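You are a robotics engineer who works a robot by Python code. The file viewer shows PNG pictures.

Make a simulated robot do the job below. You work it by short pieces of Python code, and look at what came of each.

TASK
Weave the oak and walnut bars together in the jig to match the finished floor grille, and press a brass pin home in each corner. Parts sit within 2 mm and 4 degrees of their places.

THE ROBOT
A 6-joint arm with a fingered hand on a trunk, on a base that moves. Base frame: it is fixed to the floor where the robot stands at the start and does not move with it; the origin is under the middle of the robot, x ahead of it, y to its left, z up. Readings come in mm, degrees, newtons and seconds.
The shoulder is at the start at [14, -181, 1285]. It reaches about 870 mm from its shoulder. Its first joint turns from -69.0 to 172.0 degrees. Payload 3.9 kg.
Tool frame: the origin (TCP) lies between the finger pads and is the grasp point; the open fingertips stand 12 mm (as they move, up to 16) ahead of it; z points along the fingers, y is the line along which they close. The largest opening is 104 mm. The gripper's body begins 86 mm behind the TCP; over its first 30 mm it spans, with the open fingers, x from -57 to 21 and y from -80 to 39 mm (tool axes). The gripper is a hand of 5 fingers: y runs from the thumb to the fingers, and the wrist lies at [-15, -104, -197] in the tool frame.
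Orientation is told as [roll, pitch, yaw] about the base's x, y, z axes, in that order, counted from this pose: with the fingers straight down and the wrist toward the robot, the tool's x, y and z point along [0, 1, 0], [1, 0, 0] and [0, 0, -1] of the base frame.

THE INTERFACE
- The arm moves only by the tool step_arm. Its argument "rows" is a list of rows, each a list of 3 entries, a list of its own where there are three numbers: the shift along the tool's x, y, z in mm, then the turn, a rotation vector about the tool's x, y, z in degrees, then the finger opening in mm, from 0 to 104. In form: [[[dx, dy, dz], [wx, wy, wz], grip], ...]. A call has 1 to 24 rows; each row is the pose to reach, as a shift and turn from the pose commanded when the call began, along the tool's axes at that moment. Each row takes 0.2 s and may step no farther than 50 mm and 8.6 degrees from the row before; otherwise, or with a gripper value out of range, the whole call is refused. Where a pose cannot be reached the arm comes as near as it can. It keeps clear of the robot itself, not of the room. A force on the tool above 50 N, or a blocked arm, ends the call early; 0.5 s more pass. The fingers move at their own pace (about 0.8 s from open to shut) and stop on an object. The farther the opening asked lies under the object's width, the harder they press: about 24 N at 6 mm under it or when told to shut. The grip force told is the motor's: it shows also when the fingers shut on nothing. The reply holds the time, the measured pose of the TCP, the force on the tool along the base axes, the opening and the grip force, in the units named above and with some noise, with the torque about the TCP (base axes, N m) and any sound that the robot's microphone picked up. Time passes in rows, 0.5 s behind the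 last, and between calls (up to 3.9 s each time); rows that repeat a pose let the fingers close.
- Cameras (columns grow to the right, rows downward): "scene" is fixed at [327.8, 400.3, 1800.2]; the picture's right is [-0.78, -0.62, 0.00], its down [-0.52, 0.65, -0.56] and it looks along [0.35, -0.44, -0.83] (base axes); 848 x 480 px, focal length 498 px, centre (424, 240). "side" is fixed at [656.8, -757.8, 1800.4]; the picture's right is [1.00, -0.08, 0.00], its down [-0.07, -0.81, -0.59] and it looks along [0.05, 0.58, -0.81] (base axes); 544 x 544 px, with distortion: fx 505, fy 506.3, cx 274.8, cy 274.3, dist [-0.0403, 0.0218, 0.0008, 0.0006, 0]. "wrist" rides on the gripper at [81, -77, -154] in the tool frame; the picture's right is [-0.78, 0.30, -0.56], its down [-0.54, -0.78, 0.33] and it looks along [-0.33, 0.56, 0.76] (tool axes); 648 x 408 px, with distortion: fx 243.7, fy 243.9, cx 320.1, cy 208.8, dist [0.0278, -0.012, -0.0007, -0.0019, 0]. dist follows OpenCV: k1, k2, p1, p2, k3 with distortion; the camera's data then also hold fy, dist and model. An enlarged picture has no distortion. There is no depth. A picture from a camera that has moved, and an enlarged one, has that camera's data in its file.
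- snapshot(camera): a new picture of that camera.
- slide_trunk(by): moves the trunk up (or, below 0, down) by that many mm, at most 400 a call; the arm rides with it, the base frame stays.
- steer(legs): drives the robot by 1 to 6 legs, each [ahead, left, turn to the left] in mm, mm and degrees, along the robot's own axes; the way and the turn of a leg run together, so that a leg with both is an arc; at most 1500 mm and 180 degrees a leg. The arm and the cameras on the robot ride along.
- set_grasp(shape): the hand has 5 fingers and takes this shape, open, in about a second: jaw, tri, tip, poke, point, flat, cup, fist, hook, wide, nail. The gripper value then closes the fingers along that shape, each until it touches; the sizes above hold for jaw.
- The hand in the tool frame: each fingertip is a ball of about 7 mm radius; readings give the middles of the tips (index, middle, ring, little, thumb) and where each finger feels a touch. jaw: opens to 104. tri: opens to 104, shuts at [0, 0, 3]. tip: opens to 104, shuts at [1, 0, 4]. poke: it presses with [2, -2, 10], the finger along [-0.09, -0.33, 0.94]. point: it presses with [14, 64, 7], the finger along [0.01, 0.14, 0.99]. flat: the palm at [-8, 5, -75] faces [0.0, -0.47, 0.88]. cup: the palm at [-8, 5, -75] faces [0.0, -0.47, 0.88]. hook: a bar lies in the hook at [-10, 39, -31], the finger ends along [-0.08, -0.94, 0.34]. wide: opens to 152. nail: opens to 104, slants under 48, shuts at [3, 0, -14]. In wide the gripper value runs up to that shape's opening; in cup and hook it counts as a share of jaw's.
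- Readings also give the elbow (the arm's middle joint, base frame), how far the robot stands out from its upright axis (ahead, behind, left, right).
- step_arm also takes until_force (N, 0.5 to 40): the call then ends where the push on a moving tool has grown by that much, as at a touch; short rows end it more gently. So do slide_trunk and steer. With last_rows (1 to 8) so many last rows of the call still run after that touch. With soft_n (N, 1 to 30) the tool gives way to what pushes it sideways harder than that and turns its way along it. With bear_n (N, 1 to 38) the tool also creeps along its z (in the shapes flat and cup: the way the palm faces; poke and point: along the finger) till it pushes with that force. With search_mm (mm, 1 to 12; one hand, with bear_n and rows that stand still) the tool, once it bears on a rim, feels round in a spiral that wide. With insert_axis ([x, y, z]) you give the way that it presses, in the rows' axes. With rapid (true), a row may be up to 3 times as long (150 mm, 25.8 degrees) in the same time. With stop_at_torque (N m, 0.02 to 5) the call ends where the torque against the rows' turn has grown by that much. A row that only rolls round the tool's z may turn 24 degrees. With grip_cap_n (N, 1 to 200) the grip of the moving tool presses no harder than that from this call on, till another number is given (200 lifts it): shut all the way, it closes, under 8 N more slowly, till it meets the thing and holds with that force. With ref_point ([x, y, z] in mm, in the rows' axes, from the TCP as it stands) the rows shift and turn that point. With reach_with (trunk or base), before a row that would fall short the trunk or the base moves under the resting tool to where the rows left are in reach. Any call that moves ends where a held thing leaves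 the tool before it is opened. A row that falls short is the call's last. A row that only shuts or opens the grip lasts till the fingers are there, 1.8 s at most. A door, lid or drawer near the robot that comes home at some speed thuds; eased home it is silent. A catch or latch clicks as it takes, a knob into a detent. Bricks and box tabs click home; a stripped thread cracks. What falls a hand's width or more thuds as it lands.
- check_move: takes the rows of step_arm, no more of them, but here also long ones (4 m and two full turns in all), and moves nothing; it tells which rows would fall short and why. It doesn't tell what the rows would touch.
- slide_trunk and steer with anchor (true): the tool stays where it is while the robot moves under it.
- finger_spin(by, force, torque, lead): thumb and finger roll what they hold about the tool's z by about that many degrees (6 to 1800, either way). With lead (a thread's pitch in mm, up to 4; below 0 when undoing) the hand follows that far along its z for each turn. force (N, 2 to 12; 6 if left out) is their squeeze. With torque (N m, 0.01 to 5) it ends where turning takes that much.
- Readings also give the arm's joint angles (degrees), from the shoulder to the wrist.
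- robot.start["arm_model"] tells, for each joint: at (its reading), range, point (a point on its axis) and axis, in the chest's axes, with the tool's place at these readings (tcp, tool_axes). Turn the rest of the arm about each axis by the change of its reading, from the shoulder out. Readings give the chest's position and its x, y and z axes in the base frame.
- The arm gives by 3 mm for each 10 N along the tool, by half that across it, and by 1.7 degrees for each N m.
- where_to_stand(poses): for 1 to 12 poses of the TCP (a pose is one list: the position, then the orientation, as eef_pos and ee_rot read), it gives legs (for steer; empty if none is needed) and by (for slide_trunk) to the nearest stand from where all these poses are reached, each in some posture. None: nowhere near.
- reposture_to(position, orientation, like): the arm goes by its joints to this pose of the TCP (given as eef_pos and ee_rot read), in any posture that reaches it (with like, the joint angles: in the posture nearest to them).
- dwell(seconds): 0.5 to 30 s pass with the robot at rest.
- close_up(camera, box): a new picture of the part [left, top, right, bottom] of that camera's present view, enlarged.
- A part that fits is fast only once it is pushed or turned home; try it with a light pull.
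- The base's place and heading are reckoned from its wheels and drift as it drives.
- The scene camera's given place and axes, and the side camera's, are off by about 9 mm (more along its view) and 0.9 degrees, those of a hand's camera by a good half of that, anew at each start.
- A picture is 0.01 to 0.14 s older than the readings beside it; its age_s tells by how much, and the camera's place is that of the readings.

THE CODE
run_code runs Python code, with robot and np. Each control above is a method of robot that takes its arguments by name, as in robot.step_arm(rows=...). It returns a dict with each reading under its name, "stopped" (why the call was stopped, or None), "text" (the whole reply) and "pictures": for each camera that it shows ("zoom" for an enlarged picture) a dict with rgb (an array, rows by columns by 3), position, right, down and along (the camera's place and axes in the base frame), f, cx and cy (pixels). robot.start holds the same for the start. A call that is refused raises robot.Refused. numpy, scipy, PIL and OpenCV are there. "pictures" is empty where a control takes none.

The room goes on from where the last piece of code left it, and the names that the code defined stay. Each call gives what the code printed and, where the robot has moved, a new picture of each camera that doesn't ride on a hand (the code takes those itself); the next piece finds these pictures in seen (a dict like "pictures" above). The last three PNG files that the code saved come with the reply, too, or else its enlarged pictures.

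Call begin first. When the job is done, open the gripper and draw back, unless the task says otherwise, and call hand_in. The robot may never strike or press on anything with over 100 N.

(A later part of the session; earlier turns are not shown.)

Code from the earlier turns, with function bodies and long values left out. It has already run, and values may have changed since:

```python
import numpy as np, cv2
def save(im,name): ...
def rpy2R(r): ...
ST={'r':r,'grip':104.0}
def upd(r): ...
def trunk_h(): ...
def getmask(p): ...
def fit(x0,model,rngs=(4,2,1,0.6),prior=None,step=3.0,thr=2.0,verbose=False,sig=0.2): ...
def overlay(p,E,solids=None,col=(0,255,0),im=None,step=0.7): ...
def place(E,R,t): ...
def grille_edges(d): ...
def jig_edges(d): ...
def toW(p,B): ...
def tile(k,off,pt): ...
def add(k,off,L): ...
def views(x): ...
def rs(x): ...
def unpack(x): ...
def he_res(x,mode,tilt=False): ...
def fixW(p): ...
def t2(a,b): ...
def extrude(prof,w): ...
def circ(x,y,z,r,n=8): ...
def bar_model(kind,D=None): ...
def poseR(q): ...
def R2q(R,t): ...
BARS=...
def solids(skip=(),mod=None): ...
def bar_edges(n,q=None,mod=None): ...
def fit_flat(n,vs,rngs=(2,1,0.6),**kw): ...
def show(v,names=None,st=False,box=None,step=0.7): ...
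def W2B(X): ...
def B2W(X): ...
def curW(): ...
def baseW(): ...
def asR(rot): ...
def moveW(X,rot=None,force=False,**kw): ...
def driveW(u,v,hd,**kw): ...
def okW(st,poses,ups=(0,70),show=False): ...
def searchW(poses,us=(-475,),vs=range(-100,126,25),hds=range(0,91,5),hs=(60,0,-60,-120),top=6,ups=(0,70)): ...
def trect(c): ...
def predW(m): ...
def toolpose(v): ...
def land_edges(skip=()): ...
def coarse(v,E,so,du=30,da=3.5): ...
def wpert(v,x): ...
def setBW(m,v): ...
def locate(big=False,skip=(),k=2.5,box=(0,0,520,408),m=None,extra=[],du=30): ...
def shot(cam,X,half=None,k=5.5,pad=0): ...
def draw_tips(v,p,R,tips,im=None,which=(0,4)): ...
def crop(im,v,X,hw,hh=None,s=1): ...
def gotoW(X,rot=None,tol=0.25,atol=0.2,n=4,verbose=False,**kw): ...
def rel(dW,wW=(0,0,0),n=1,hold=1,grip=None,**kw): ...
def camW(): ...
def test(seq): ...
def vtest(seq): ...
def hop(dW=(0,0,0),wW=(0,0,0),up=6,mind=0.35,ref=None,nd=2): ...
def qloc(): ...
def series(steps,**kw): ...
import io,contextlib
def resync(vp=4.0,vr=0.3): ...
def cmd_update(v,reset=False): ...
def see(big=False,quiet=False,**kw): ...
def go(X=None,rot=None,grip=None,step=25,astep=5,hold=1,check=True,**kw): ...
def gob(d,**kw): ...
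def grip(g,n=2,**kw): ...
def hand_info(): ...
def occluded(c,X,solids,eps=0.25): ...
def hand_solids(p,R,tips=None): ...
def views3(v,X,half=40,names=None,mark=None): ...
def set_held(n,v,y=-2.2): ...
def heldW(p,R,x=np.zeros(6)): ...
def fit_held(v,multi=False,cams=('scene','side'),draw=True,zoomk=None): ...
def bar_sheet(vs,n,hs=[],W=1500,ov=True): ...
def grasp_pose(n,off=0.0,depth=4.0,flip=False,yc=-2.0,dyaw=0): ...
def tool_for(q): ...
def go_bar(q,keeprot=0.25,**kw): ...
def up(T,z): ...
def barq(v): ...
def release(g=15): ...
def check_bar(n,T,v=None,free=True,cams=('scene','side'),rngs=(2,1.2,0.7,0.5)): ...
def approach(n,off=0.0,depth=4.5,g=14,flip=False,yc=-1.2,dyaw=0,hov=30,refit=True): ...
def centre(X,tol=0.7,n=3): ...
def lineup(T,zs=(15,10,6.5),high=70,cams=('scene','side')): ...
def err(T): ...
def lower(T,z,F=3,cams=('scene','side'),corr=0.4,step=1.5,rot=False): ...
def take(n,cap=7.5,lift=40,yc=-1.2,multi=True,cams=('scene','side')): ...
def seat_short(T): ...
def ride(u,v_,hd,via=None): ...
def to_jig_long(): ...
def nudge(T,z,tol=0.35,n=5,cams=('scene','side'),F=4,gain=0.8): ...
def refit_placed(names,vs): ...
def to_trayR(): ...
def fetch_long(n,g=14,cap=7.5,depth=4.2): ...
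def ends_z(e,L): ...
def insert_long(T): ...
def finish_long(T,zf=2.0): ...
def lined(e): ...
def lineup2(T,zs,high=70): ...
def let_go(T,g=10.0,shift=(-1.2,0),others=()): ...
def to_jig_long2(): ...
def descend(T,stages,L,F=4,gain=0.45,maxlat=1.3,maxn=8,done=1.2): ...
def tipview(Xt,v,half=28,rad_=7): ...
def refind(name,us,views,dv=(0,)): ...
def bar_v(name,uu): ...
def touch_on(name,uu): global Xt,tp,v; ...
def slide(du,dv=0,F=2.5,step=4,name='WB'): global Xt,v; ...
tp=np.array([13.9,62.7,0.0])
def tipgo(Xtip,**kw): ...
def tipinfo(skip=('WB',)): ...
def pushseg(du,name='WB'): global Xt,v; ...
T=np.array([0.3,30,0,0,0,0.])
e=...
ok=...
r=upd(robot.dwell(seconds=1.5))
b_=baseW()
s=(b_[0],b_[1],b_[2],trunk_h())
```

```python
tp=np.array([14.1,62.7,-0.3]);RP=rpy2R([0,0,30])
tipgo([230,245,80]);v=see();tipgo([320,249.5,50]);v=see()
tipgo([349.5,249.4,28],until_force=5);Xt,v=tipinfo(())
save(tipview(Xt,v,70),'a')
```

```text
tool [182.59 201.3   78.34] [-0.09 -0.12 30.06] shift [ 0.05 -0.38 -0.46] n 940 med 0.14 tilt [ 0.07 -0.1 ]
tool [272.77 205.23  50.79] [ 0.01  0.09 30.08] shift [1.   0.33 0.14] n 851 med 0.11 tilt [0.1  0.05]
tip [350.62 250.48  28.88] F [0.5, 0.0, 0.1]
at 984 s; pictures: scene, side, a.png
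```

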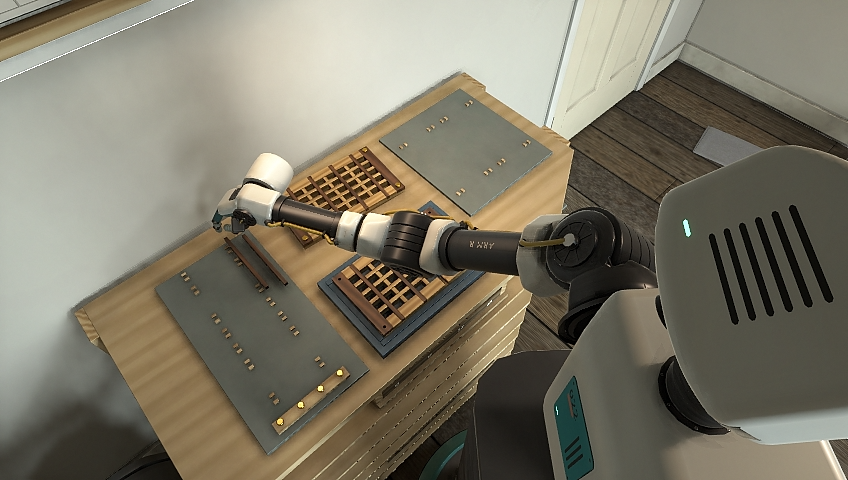

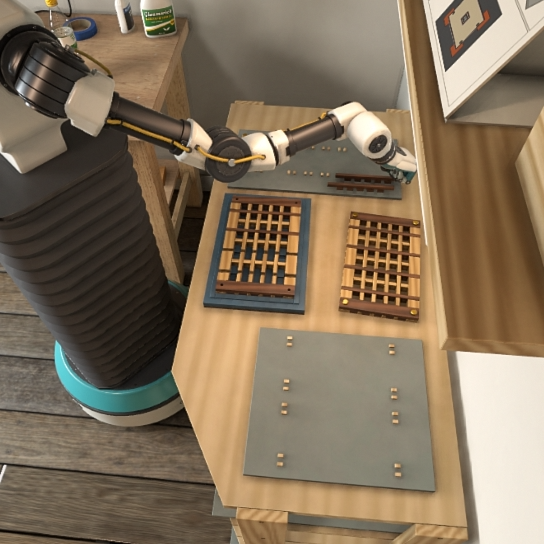

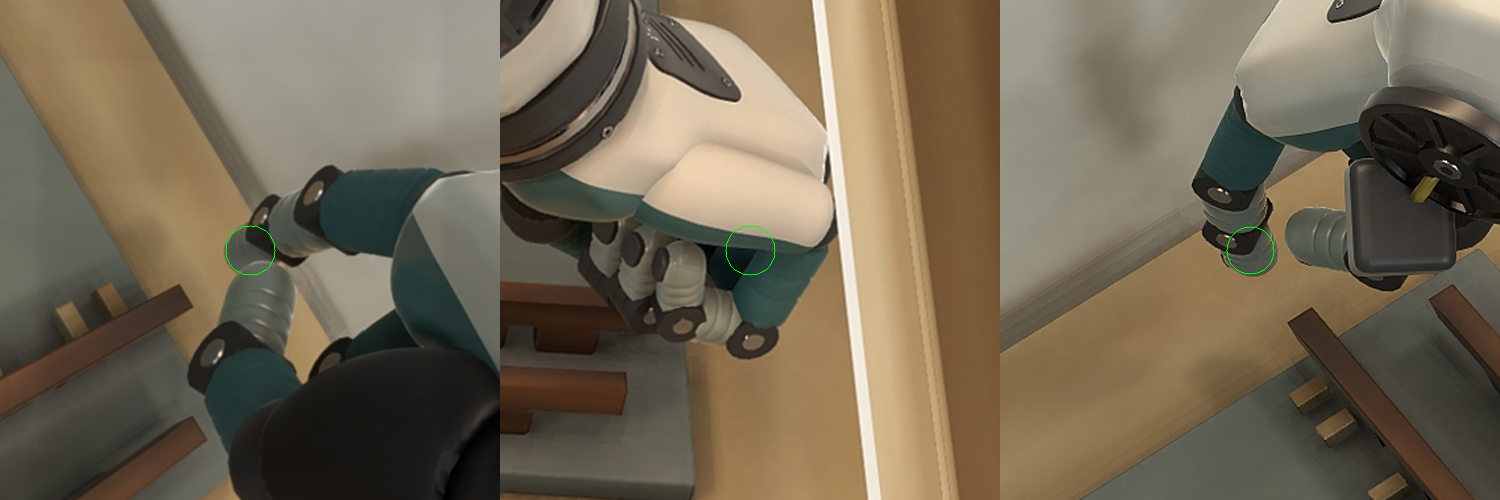

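```python
def pushseg(du,name,vlim,yaw_t=0.0):
    global Xt,v
    q0=BARS[name][1].copy();vr=bar_v(name,q0[0]+85)
    vt=q0[1]+85*np.radians(yaw_t)+0.7*(Xt[1]-vr);vt=np.clip(vt,*vlim)
    gob((du,np.clip(vt-Xt[1],-1.5,1.5),0.5*(5.5-Xt[2])),step=3,until_force=3)
    Xt,v=tipinfo((name,));uc=min(q0[0],Xt[0]-7.7-85)
    s_=shot('scene',np.array([[uc-90,200,0],[uc+95,260,19.]]),k=5)
    with contextlib.redirect_stdout(io.StringIO()): q=refind(name,(uc,),[v,s_])
    print('bar',q,'exp u',round(uc,1),'rear off',round(Xt[1]-bar_v(name,q[0]+85),2));cmd_update(v,True);return q,s_
tipgo([350,249.3,5.5],step=3,until_force=3);Xt,v=tipinfo(())
if abs(Xt[1]-249.45)>0.9: gob((0,249.45-Xt[1],0));Xt,v=tipinfo(())
q,s_=pushseg(-16,'WA',(248,250),0.2);q,s_=pushseg(-15,'WA',(248,250),0.2)
gob((5,0,0),step=2);gob((0,0,25),step=5);save(show(s_),'a')
vr=bar_v('WC',BARS['WC'][1][0]+85);tipgo([330.5,vr,28]);Xt,v=tipinfo(());print(vr)
```

```text
tip [351.16 249.87   5.24] F [0.3, 1.3, -0.1]
tip [333.88 249.19   5.32] F [-0.4, 0.6, -0.3]
bar [240.93 249.46  -9.99   0.23   0.     0.  ] exp u 241.2 rear off -0.61
tip [319.63 248.96   5.45] F [-0.4, 0.2, -0.1]
bar [226.58 249.89 -10.03   0.06   0.     0.  ] exp u 226.9 rear off -1.01
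tip [329.03 216.17  27.95] F [-0.5, 0.1, 0.0]
215.79866980422676
at 995 s; pictures: scene, side, a.png
```

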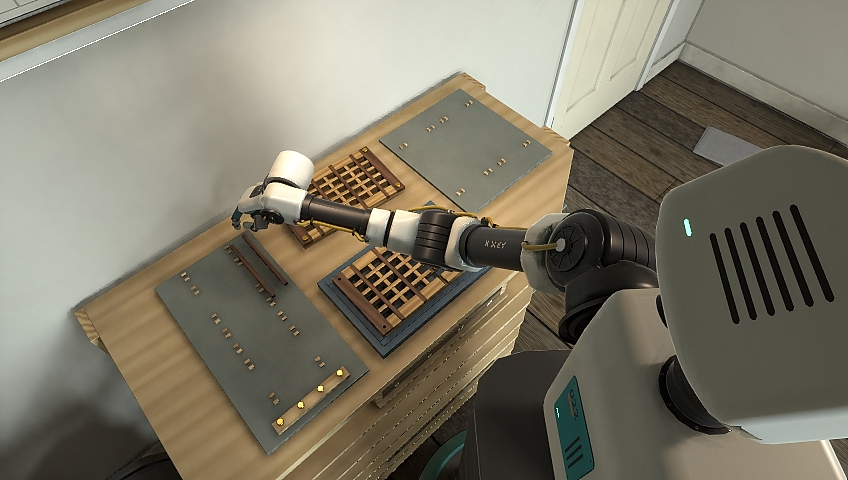

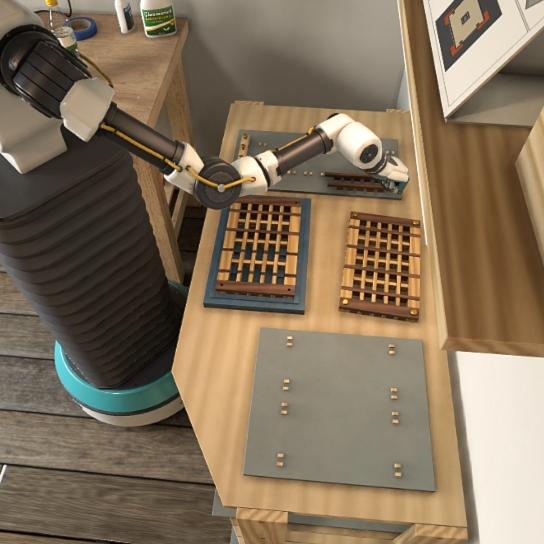

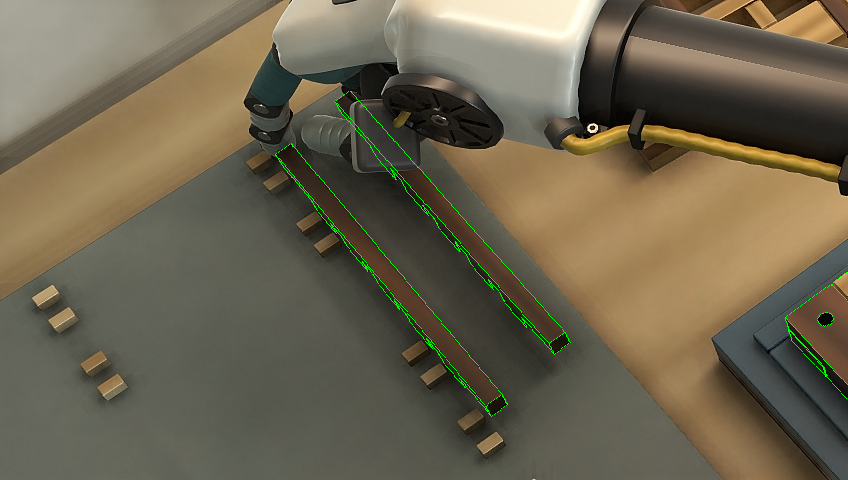

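```python
tipgo([330.5,vr-0.2,5.5],step=3,until_force=3);Xt,v=tipinfo(())
if abs(Xt[1]-vr)>0.9: gob((0,vr-Xt[1],0));Xt,v=tipinfo(())
for i in range(10):
    du=max(-22,42-BARS['WC'][1][0]) if i else -16
    if du>-4: break
    q,s_=pushseg(du,'WC',(212,222),-0.4)
    if abs(q[3])>2.0 or abs(Xt[1]-bar_v('WC',q[0]+85))>2.5 or q[1]<212: print('stop');break
save(show(s_),'a')
```

```text
tip [330.81 216.22   5.76] F [0.0, 0.3, 0.4]
tip [315.05 214.08   5.36] F [0.8, -0.2, -0.8]
bar [221.9  215.05  -9.85  -0.2    0.     0.  ] exp u 222.3 rear off -0.67
tip [292.54 213.84   5.54] F [-0.8, 0.7, 0.6]
bar [199.58 215.71  -9.96  -0.76   0.     0.  ] exp u 199.8 rear off -0.74
tip [270.01 214.49   5.72] F [-1.0, -0.7, -0.4]
bar [176.99 216.27 -10.05  -1.01   0.     0.  ] exp u 177.3 rear off -0.28
tip [247.33 216.17   5.08] F [-0.9, -0.5, 0.4]
bar [154.24 217.17 -10.12  -0.8    0.     0.  ] exp u 154.6 rear off 0.19
tip [225.86 215.97   5.63] F [-0.4, 0.0, -0.2]
bar [133.06 217.7  -10.17  -1.26   0.     0.  ] exp u 133.2 rear off 0.14
tip [204.58 217.44   5.93] F [0.1, 0.6, 0.4]
bar [111.17 218.2  -10.18  -0.84   0.     0.  ] exp u 111.9 rear off 0.48
tip [182.52 218.17   5.52] F [0.1, -0.2, 0.2]
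bar [ 89.49 218.35 -10.17  -0.29   0.     0.  ] exp u 89.8 rear off 0.26
tip [160.25 218.75   4.31] F [0.8, 0.0, 0.3]
bar [ 67.07 218.57 -10.16  -0.14   0.     0.  ] exp u 67.6 rear off 0.39
tip [138.07 216.77   5.3 ] F [-0.8, -0.3, -0.8]
bar [ 45.01 218.8  -10.15  -1.42   0.     0.  ] exp u 45.4 rear off 0.07
at 1020 s; pictures: scene, side, a.png
```

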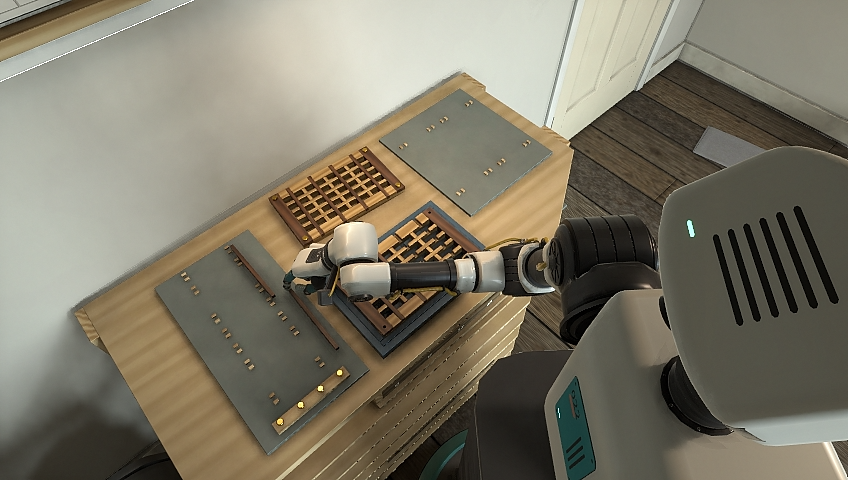

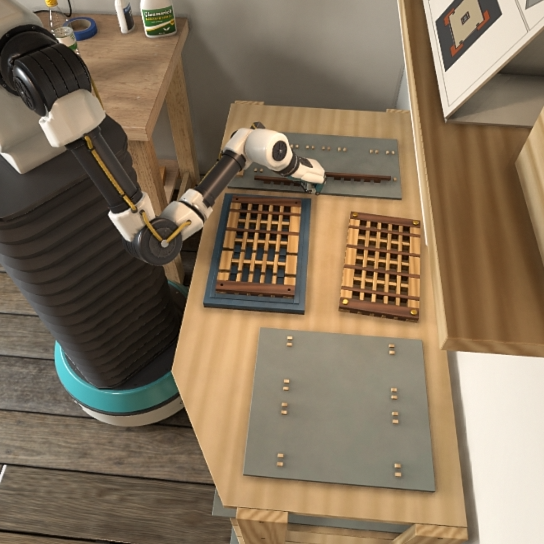

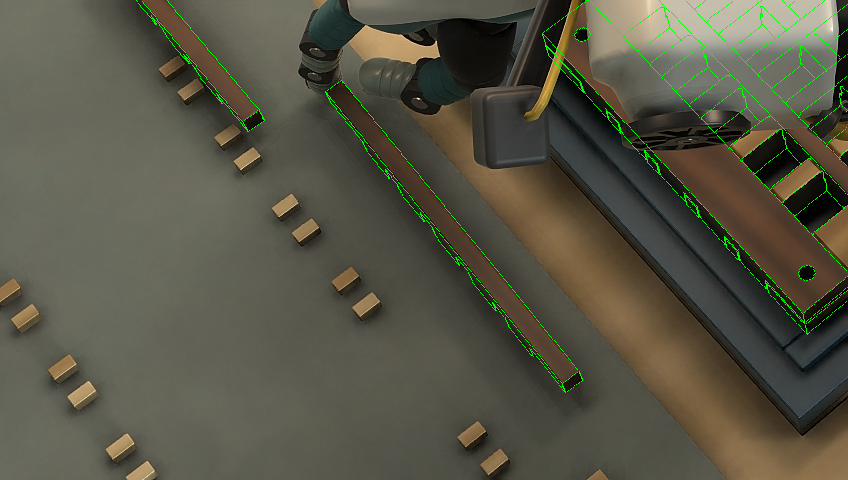

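```python
gob((4,0,0),step=2);gob((0,0,20),step=5);gob((0,0,60))
go([45,219,95],[0,0,90]);r=upd(robot.set_grasp(shape='tip'));r=grip(14,n=3,grip_cap_n=7.5);hand_info()
BARS['WC'][1][2]=-9.9
v=see();s_=shot('scene',np.array([[-60,200,0],[140,240,20.]]),k=5)
q,inf=fit_flat('WC',[v,s_],sz=0.2);print(q,q-BARS['WC'][1],inf['n']);BARS['WC'][1]=q;BARS['WC'][1][2]=-9.9
v=approach('WC',off=0,g=14,depth=4.0,yc=-0.8);centre(ST['X']);v=ST['v']
p,R=toolpose(v);save(tipview(p,v,45,0),'a');print(BARS['WC'][1])
```

```text
w 14.7 gf 0.1 F [-0.2, -0.6, 0.3] tips [0.3, 12.8, 4.2] [-0.5, -14.3, 2.5] [] None
tool [ 44.3  219.84  95.24] [-0.19 -0.18 89.59] shift [-0.51 -0.47  0.59] n 1116 med 0.13 tilt [-0.02  0.01]
[ 44.8  218.82  -9.74  -1.41   0.     0.  ] [-0.21  0.03  0.16  0.01  0.    0.  ] 499
refit [-0.03  0.12 -0.03 -0.05  0.    0.  ] 160 0.1
hover err [-0.33 -0.1  15.32]
w 14.7 gf 0.0 F [-0.7, -0.4, 0.9] tips [0.3, 12.8, 4.2] [-0.5, -14.3, 2.5] [] None
grasp err [ 0.13 -0.39  0.33] [ 0.21  0.19 88.64]
[ 44.77 218.94  -9.93  -1.46   0.     0.  ]
at 1036 s; pictures: scene, side, a.png
```

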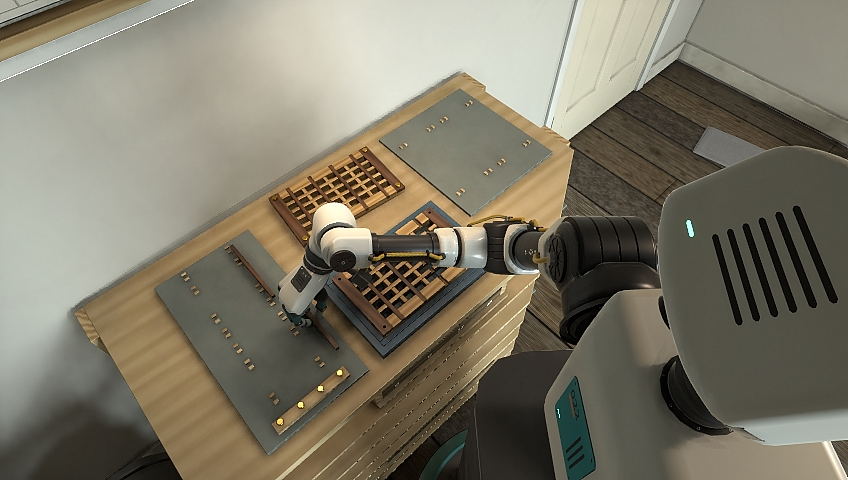

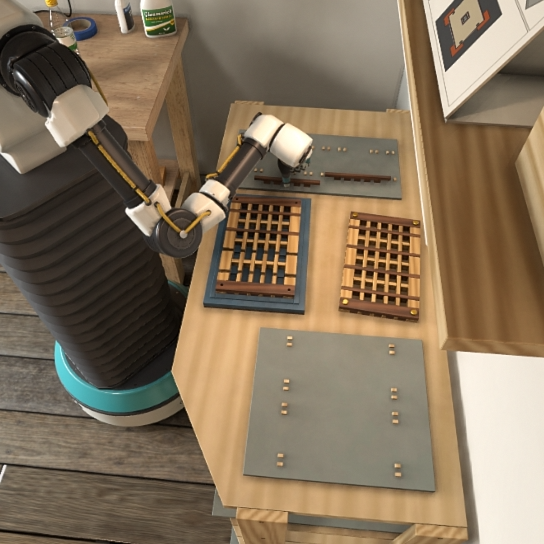

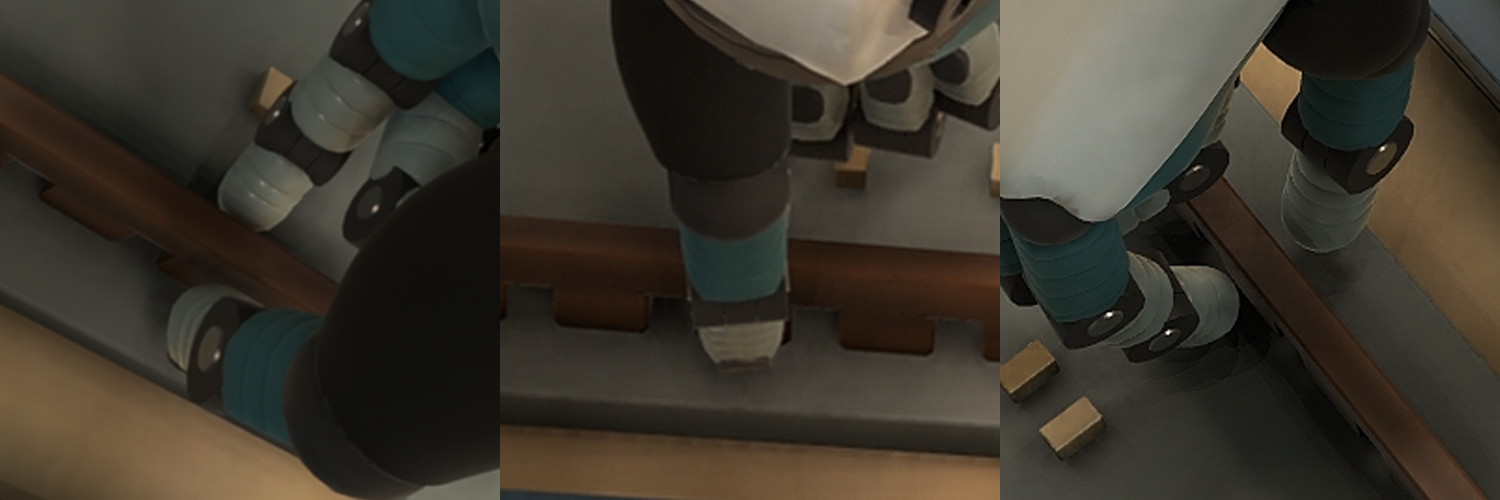

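```python
take('WC',cap=7.5,yc=-0.8,cams=('scene','side'))
gob((0,0,80));go([50,245,130],[0,0,105])
v=ride(-488,95,23);fit_held(v,multi=True)
T=np.array([0.3,-30,0,0,0,0.]);e=lineup2(T,(32,26,22),high=70)
```

```text
w 4.7 gf 7.0 F [1.1, -0.4, 0.0] tips [1.2, 8.9, 3.8] [-0.4, -9.2, 3.1] ['touch: [[0.9, 4.8, 3.3], -, -, -, [0.7, -2.7, 3.0]]'] None
w 4.6 gf 7.4 F [0.2, 0.9, 1.1] tips [1.2, 8.9, 3.8] [-0.4, -9.2, 3.1] ['touch: [[1.0, 3.3, 4.2], -, -, -, [0.9, -3.1, 2.5]]'] None
w 4.6 gf 7.5 F [0.0, 0.4, 0.5] tips [1.2, 8.9, 3.8] [-0.4, -9.2, 3.1] ['touch: [[0.6, 4.6, 4.3], -, -, -, [0.5, -2.9, 3.5]]'] None
held WC q [ 44.32 218.73  30.59  -0.1    0.34  -2.62] dx [ 0.37  0.68 -0.07  2.64  0.3  -1.39] n [117, 133, 126] med 0.07 sd [0.09 0.11 0.13 0.4  0.15 0.12]
in hand [ 0.95 -0.82 18.41  1.29  0.12 -2.44]
base [242.7, 144.5, 11.0] None
w 4.6 gf 7.3 F [0.5, 0.0, -0.2] tips [1.2, 8.9, 3.8] [1.1, -9.2, 3.3] ['touch: [[1.2, 3.9, 4.1], -, -, -, [0.8, -3.8, 3.1]]'] None
coarse [891.1   1.    1.    8. ] second [586.2   1.   28.    8. ]
tool [ 65.05 -12.03 130.01] [-0.17  0.04 78.39] shift [ 0.03 -9.52 -1.78] n 3545 med 0.16 tilt [-0.06 -0.06]
baseW [-485.27   93.21   23.39]
held WC q [ 64.09 -12.84 111.72 -10.47   0.02  -2.6 ] dx [-0.14 -0.12 -0.13  0.11  0.07  0.15] n [120, 128, 130] med 0.07 sd [0.1  0.1  0.13 0.41 0.15 0.12]
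lined up [-0.16  0.18 22.29  0.02 -0.04 -0.14]
at 1059 s; pictures: scene, side, held.png
```

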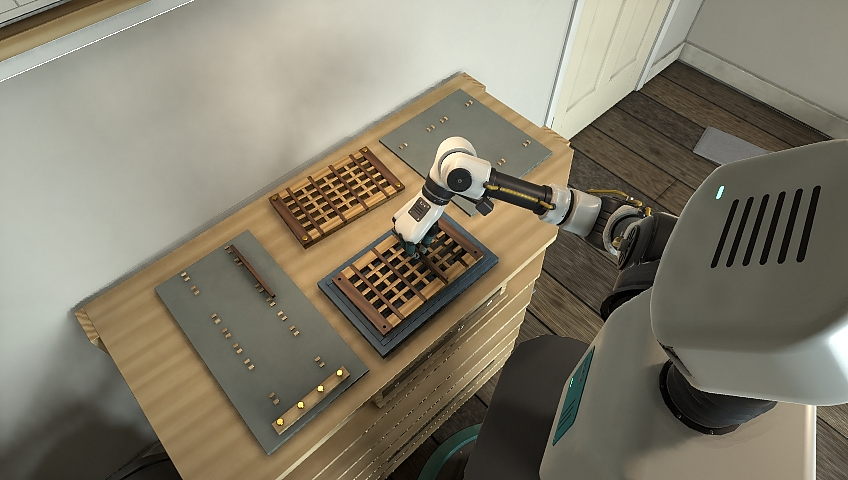

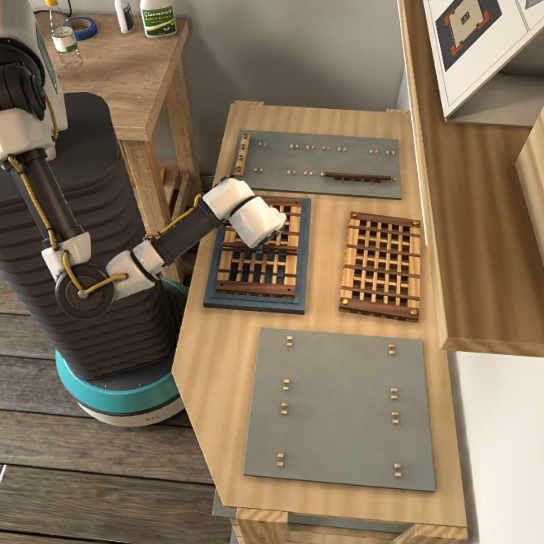

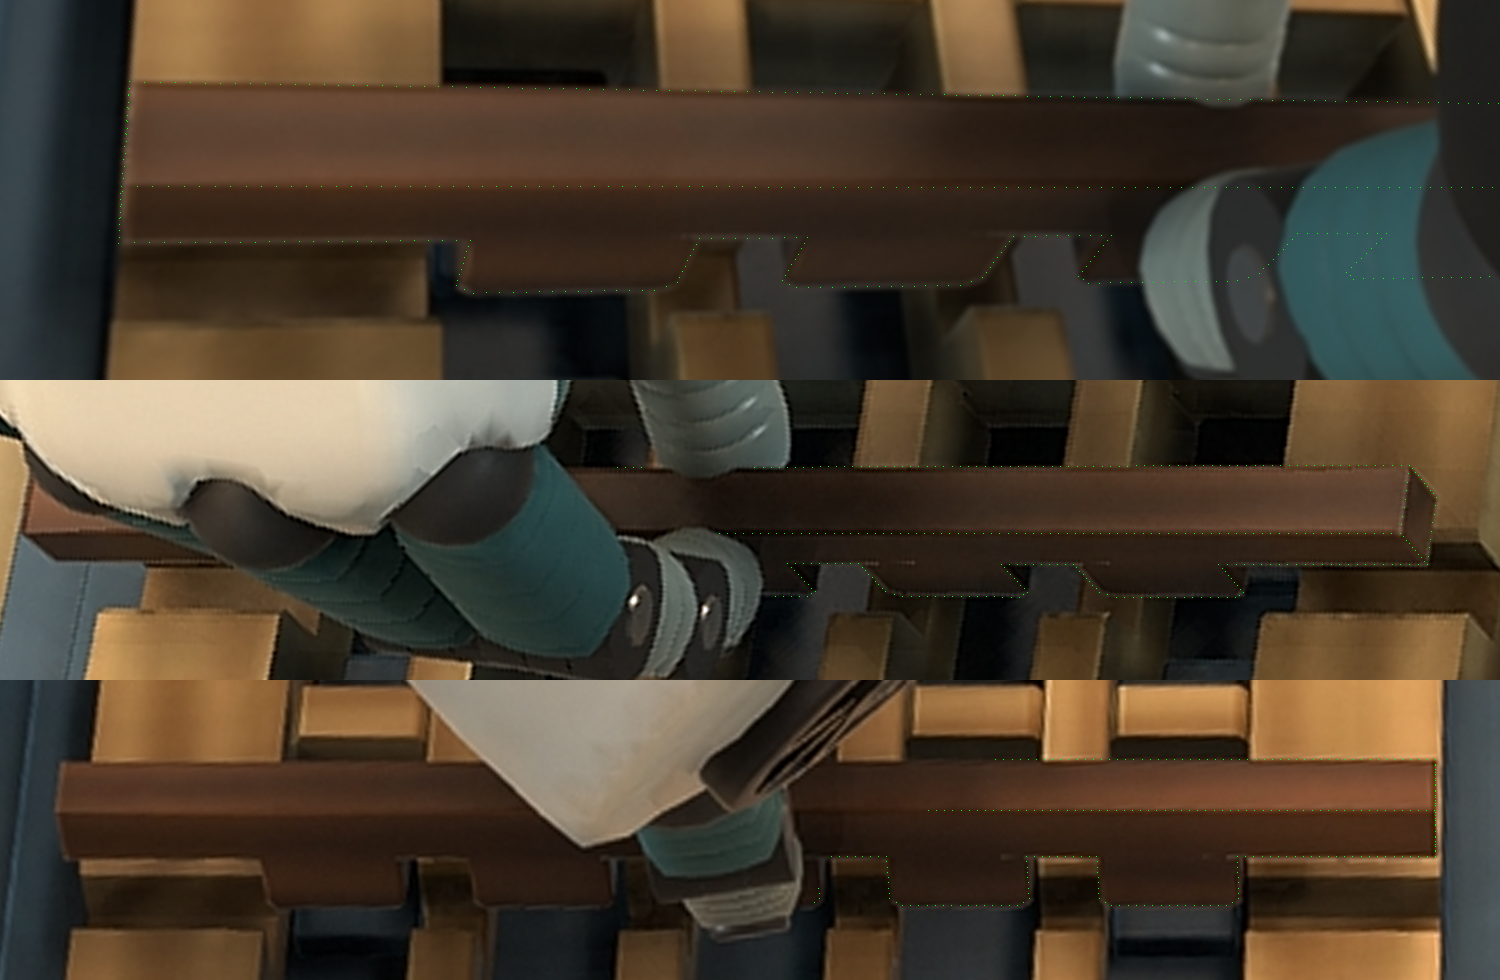

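```python
ok=lined(e) and descend(T,[14,11,6.2],85,done=7.4);print(ok)
if ok:
    ok=descend(T,[2.7,-0.1],85,maxn=4,done=1.6);print(ok)
if ok: let_go(T,g=11,shift=(0,0),others=['N1','N2','N3','N4','L1','L2','WB'])
```

```text
aim 14 err [-0.12 -0.59 14.27 -0.03  0.05 -0.27] F [-0.8, -0.3, 0.5] None
aim 11 err [ 0.57 -0.1  10.78 -1.19  0.08 -0.58] F [-0.1, 0.3, 0.1] None
GO: stopped in row 5: the force on the tool changed by as much as was asked; the commanded pose now lies on the row's line, as far along as the tool got []
aim 6.2 err [ 0.47 -0.5   9.64 -1.7   0.21 -0.9 ] F [0.3, -0.2, 1.4] stopped in row 5: the force on the tool changed by as much as was asked; the commanded pose now lies on the row's line, as far along as the tool got
False
at 1064 s; pictures: scene, side, held.png
```

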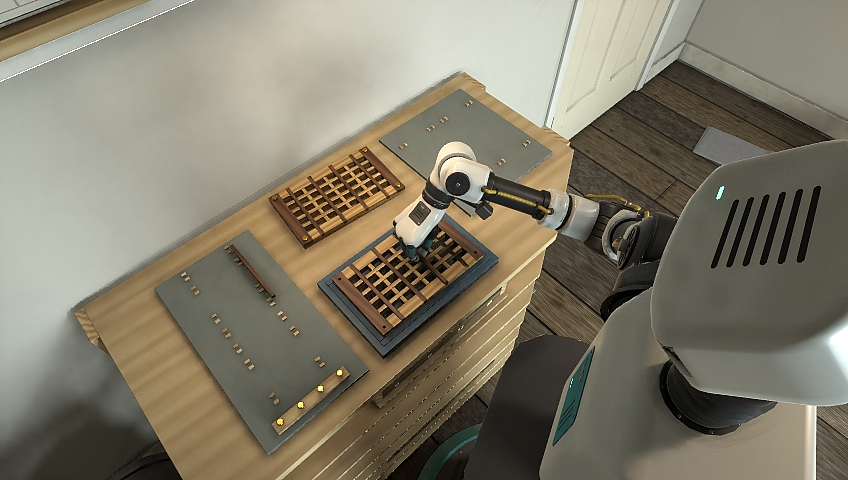

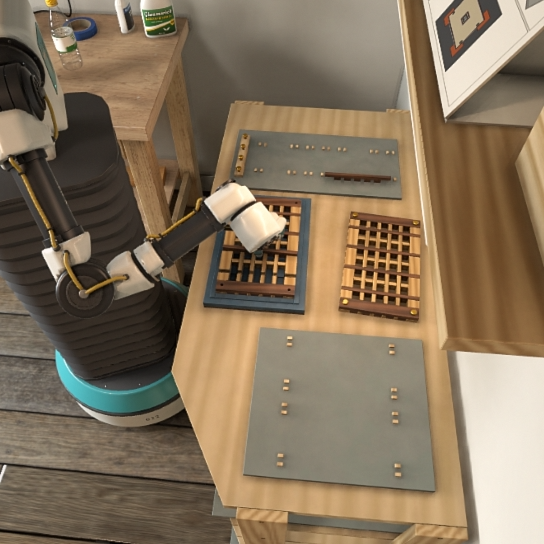

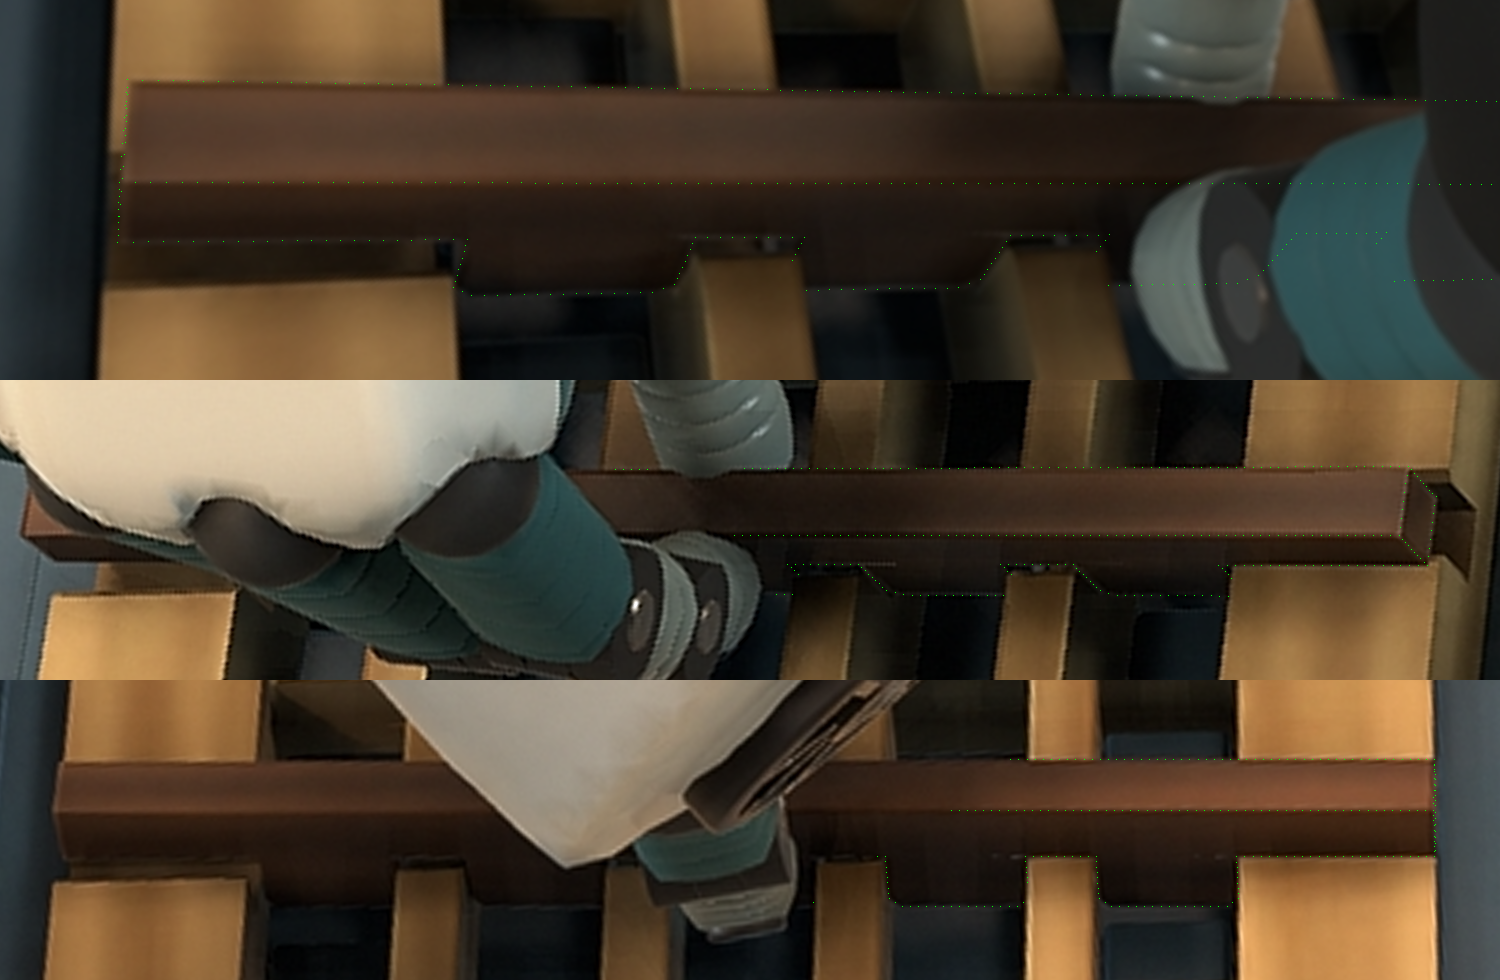

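```python
gob((0,0,3),step=1.5)
def seat_narrow(T,others):
    for att in range(3):
        with contextlib.redirect_stdout(io.StringIO()):
            v=see(quiet=True);fit_held(v,multi=True)
            e=lineup(T,zs=(13,),high=0)
            for i in range(2):
                if lined(e): break
                e=lineup(T,zs=(12.5,),high=0)
        print('lined',e)
        ok=lined(e) and descend(T,[6.2],85,done=7.4)
        if ok: break
        gob((0,0,3),step=1.5)
    if ok: ok=descend(T,[2.7,-0.1],85,maxn=4,done=1.6)
    print(ok)
    if ok: let_go(T,g=11,shift=(0,0),others=others)
    return ok
seat_narrow(T,['N1','N2','N3','N4','L1','L2','WB'])
```

```text
lined [ 0.44 -0.25 12.81 -0.14  0.   -0.29]
aim 6.2 err [ 0.38 -0.24  5.79 -0.08 -0.11 -0.26] F [0.0, 0.4, -0.5] None
aim 2.7 err [ 0.22 -0.24  3.18 -0.15  0.01  0.02] F [0.0, 0.8, 1.0] None
aim -0.1 err [-0.25 -0.63  0.93 -0.19 -0.33 -0.61] F [-0.2, -0.1, 0.7] None
True
w 13.3 gf 0.0 F [0.3, -0.3, -1.0] tips [0.7, 11.9, 3.7] [-0.5, -14.0, 2.7] [] None
bar WC [  0.26 -30.38   0.4   -0.13   0.07   0.24] n [99, 112, 137] med 0.12
N1 [ 39.43   0.03   0.06 -90.07   0.     0.  ]
N2 [ 13.43  -0.03   0.06 -90.07   0.     0.  ]
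N3 [-12.55  -0.07   0.08 -90.06   0.     0.  ]
N4 [-38.51  -0.02   0.13 -90.09   0.     0.  ]
L1 [ 73.6    0.     0.15 -90.01   0.     0.  ]
L2 [-73.17   0.01   0.27 -89.97   0.     0.  ]
WB [ 0.6  30.33  0.22  0.1   0.    0.  ]
at 1078 s; pictures: scene, side, held.png
```

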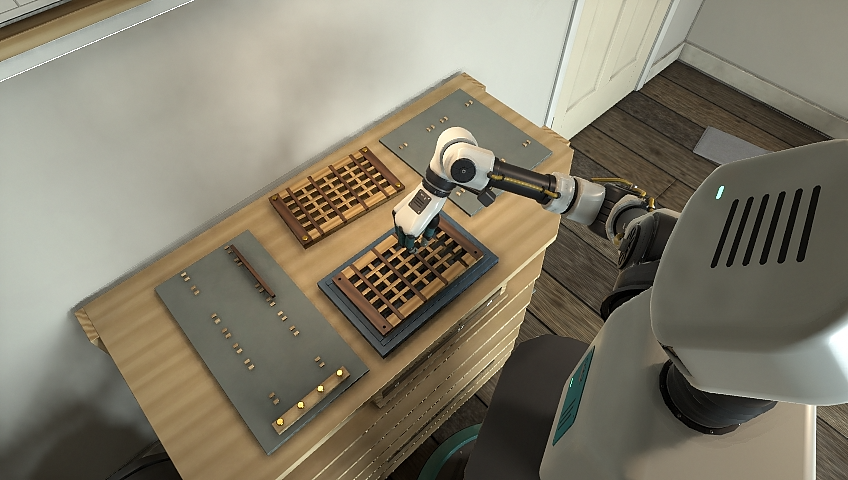

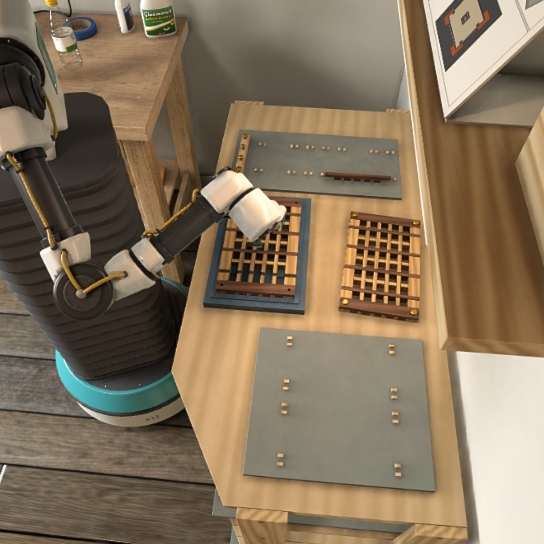

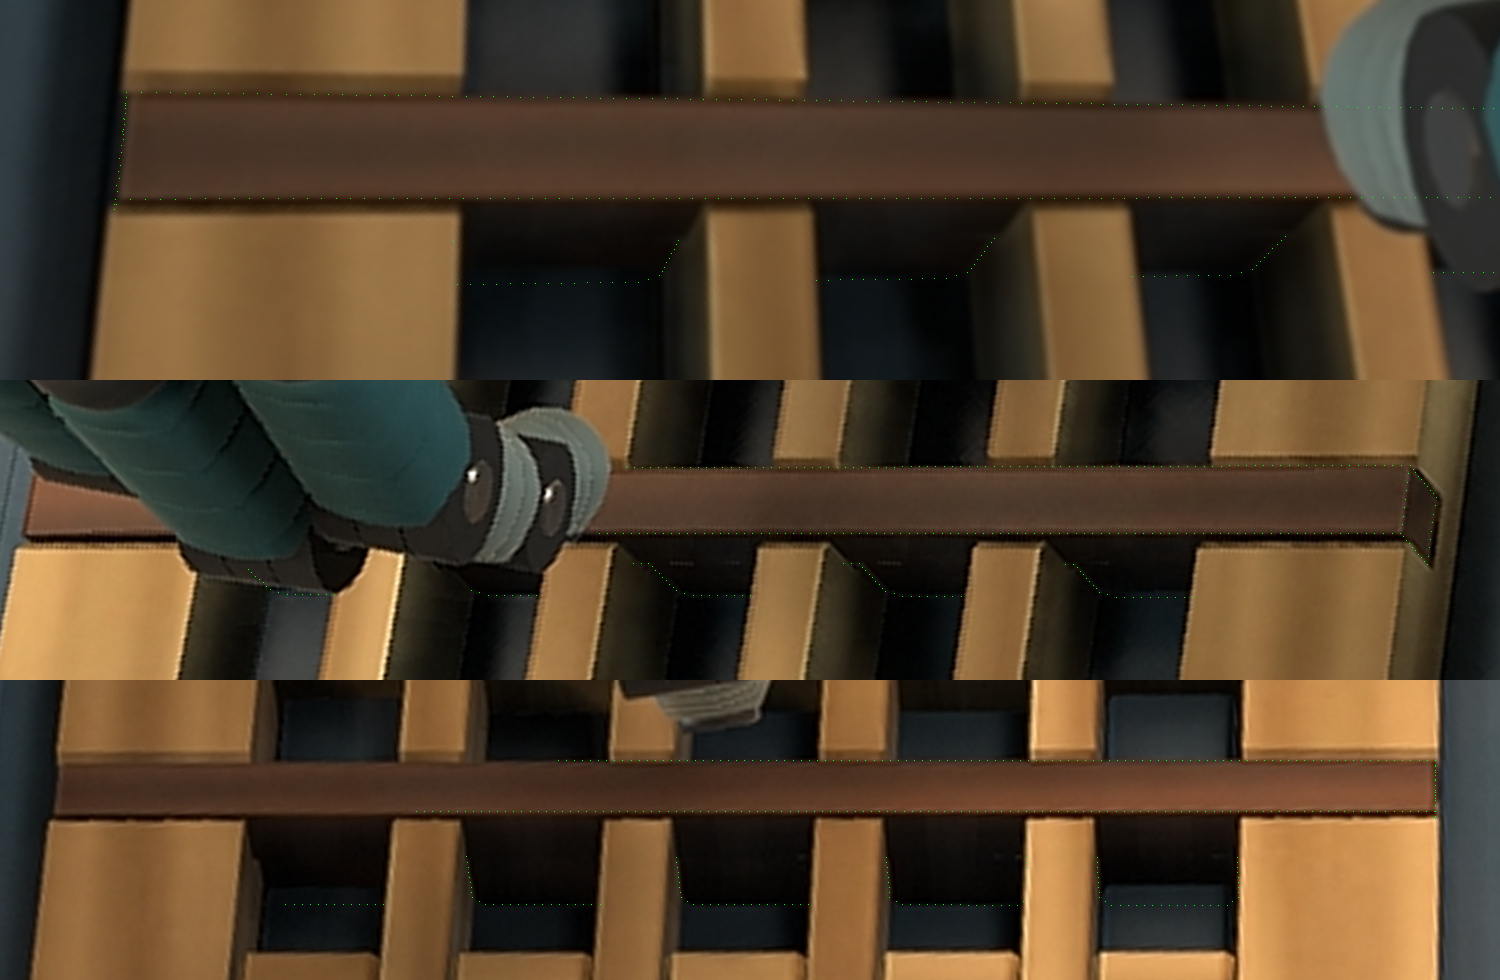

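```python
for hd,h in ((53,-20),(55,-30),(55,-50),(57,-30)): print(hd,h,okW((-488,95,hd,h),[[226.6,250,8,0,0,90]]))
go([2,-30,120]);go([110,-20,190],[0,0,60])
v=ride(-488,95,55.5)
r=upd(robot.slide_trunk(by=-55));resync();print(trunk_h(),curW()[0]);v=see(big=True)
```

```text
53 -20 22.73654761721541
55 -30 24.879757291256087
55 -50 25.856017369765965
57 -30 25.297396766491296
base [238.8, 148.6, 42.2] None
w 13.4 gf 0.1 F [-0.6, 0.7, -0.1] tips [0.7, 11.9, 3.7] [-0.5, -14.0, 2.7] [] None
coarse [394.8  -1.8   4.  -12. ] second [289.1  -2.  -32.  -10. ]
tool [ 73.86 320.86 189.  ] [ 0.18 -0.09 92.62] shift [-6.44 14.54  1.93] n 472 med 0.17 tilt [-0.01  0.18]
baseW [-490.08   96.12   56.02]
-32.0 [ 73.7  321.54 135.8 ]
coarse [330.    0.    2.5   0.5] second [216.2   0.  -22.    0. ]
tool [ 73.64 320.67 134.02] [ 0.13 -0.1  92.64] shift [-1.09 -0.4  -0.38] n 363 med 0.16 tilt [-0.01  0.23]
at 1086 s; pictures: scene, side, 5348_zoom.png, 5349_zoom.png, 5350_zoom.png
```

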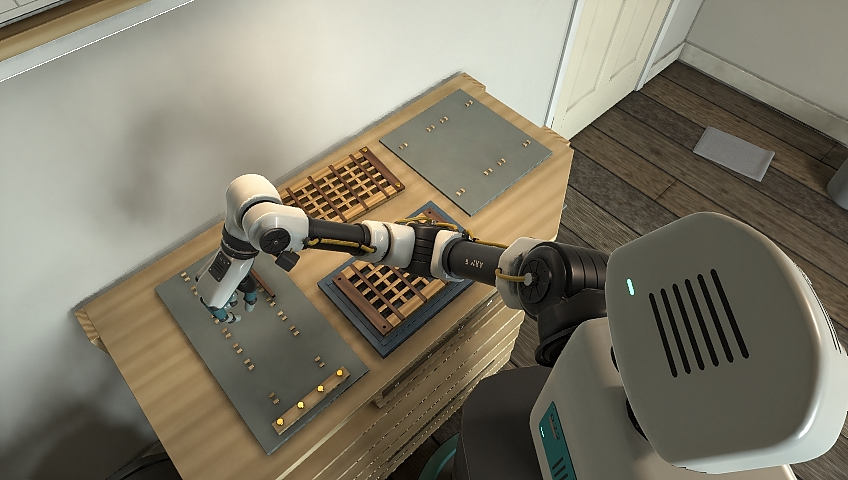

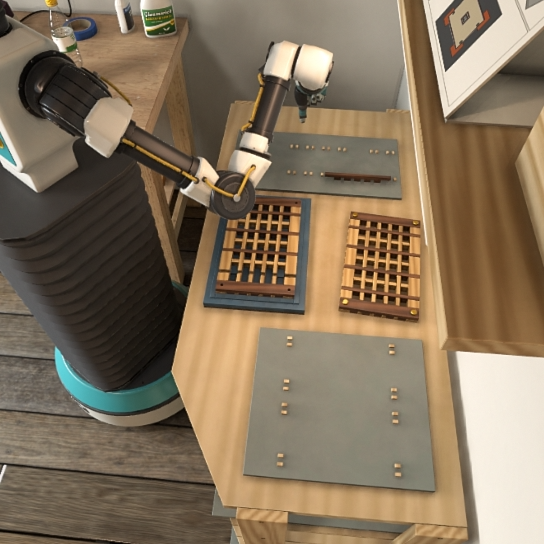

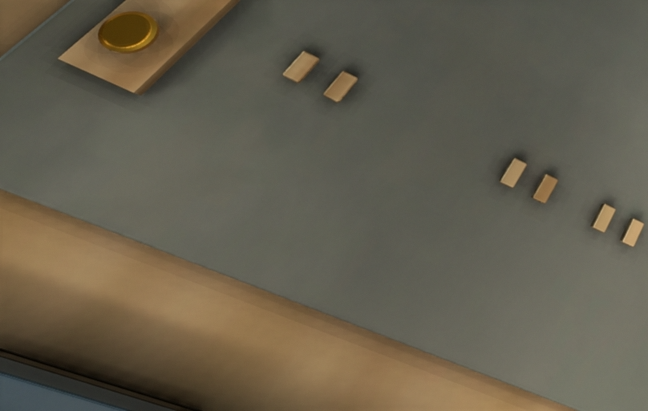

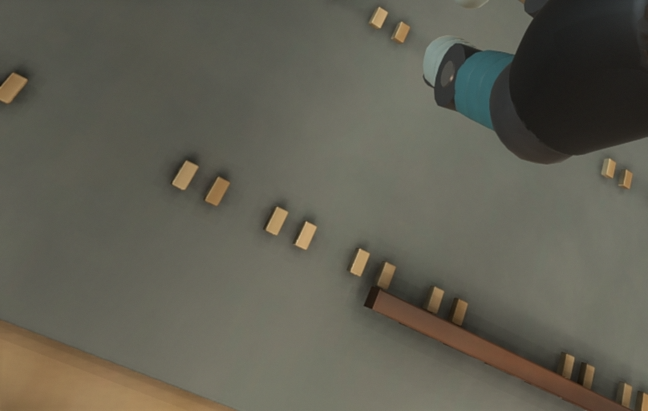

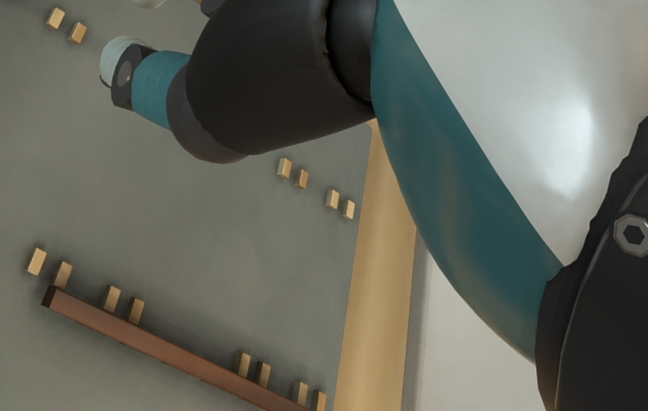

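```python
r=grip(20,n=1,grip_cap_n=7.5);go([200,250,100],[0,0,90],grip=14);v=see();s_=shot('scene',np.array([[130,230,0],[320,270,20.]]),k=5)
q,inf=fit_flat('WA',[v,s_],sz=0.2);print(q,q-BARS['WA'][1],inf['n']);BARS['WA'][1]=q;BARS['WA'][1][2]=-9.9
v=approach('WA',off=0,g=14,depth=4.0,yc=-0.8);centre(ST['X']);v=ST['v']
p,R=toolpose(v);save(tipview(p,v,45,0),'a');print(BARS['WA'][1])
```

```text
tool [199.67 250.75 100.82] [ 0.19  0.1  90.31] shift [ 0.36 -0.87  0.3 ] n 502 med 0.12 tilt [0.   0.09]
[226.49 249.9   -9.95  -0.01   0.     0.  ] [-0.09  0.01  0.08 -0.08  0.    0.  ] 475
Traceback (most recent call last):
  File "code133", line 3, in <module>
    v=approach('WA',off=0,g=14,depth=4.0,yc=-0.8);centre(ST['X']);v=ST['v']
  File "code51", line 4, in approach
    go(X+[0,0,max(70,hov)],R,grip=g);go(X+[0,0,hov],R);v=see(quiet=True)
                                     ~~^^^^^^^^^^^^^^^
RuntimeError: path bad 1.9 53 1079 [ 38.  44.   0.  64.  64. -83. -50.]
at 1091 s; pictures: scene, side, 5362_zoom.png, 5363_zoom.png, 5364_zoom.png
```

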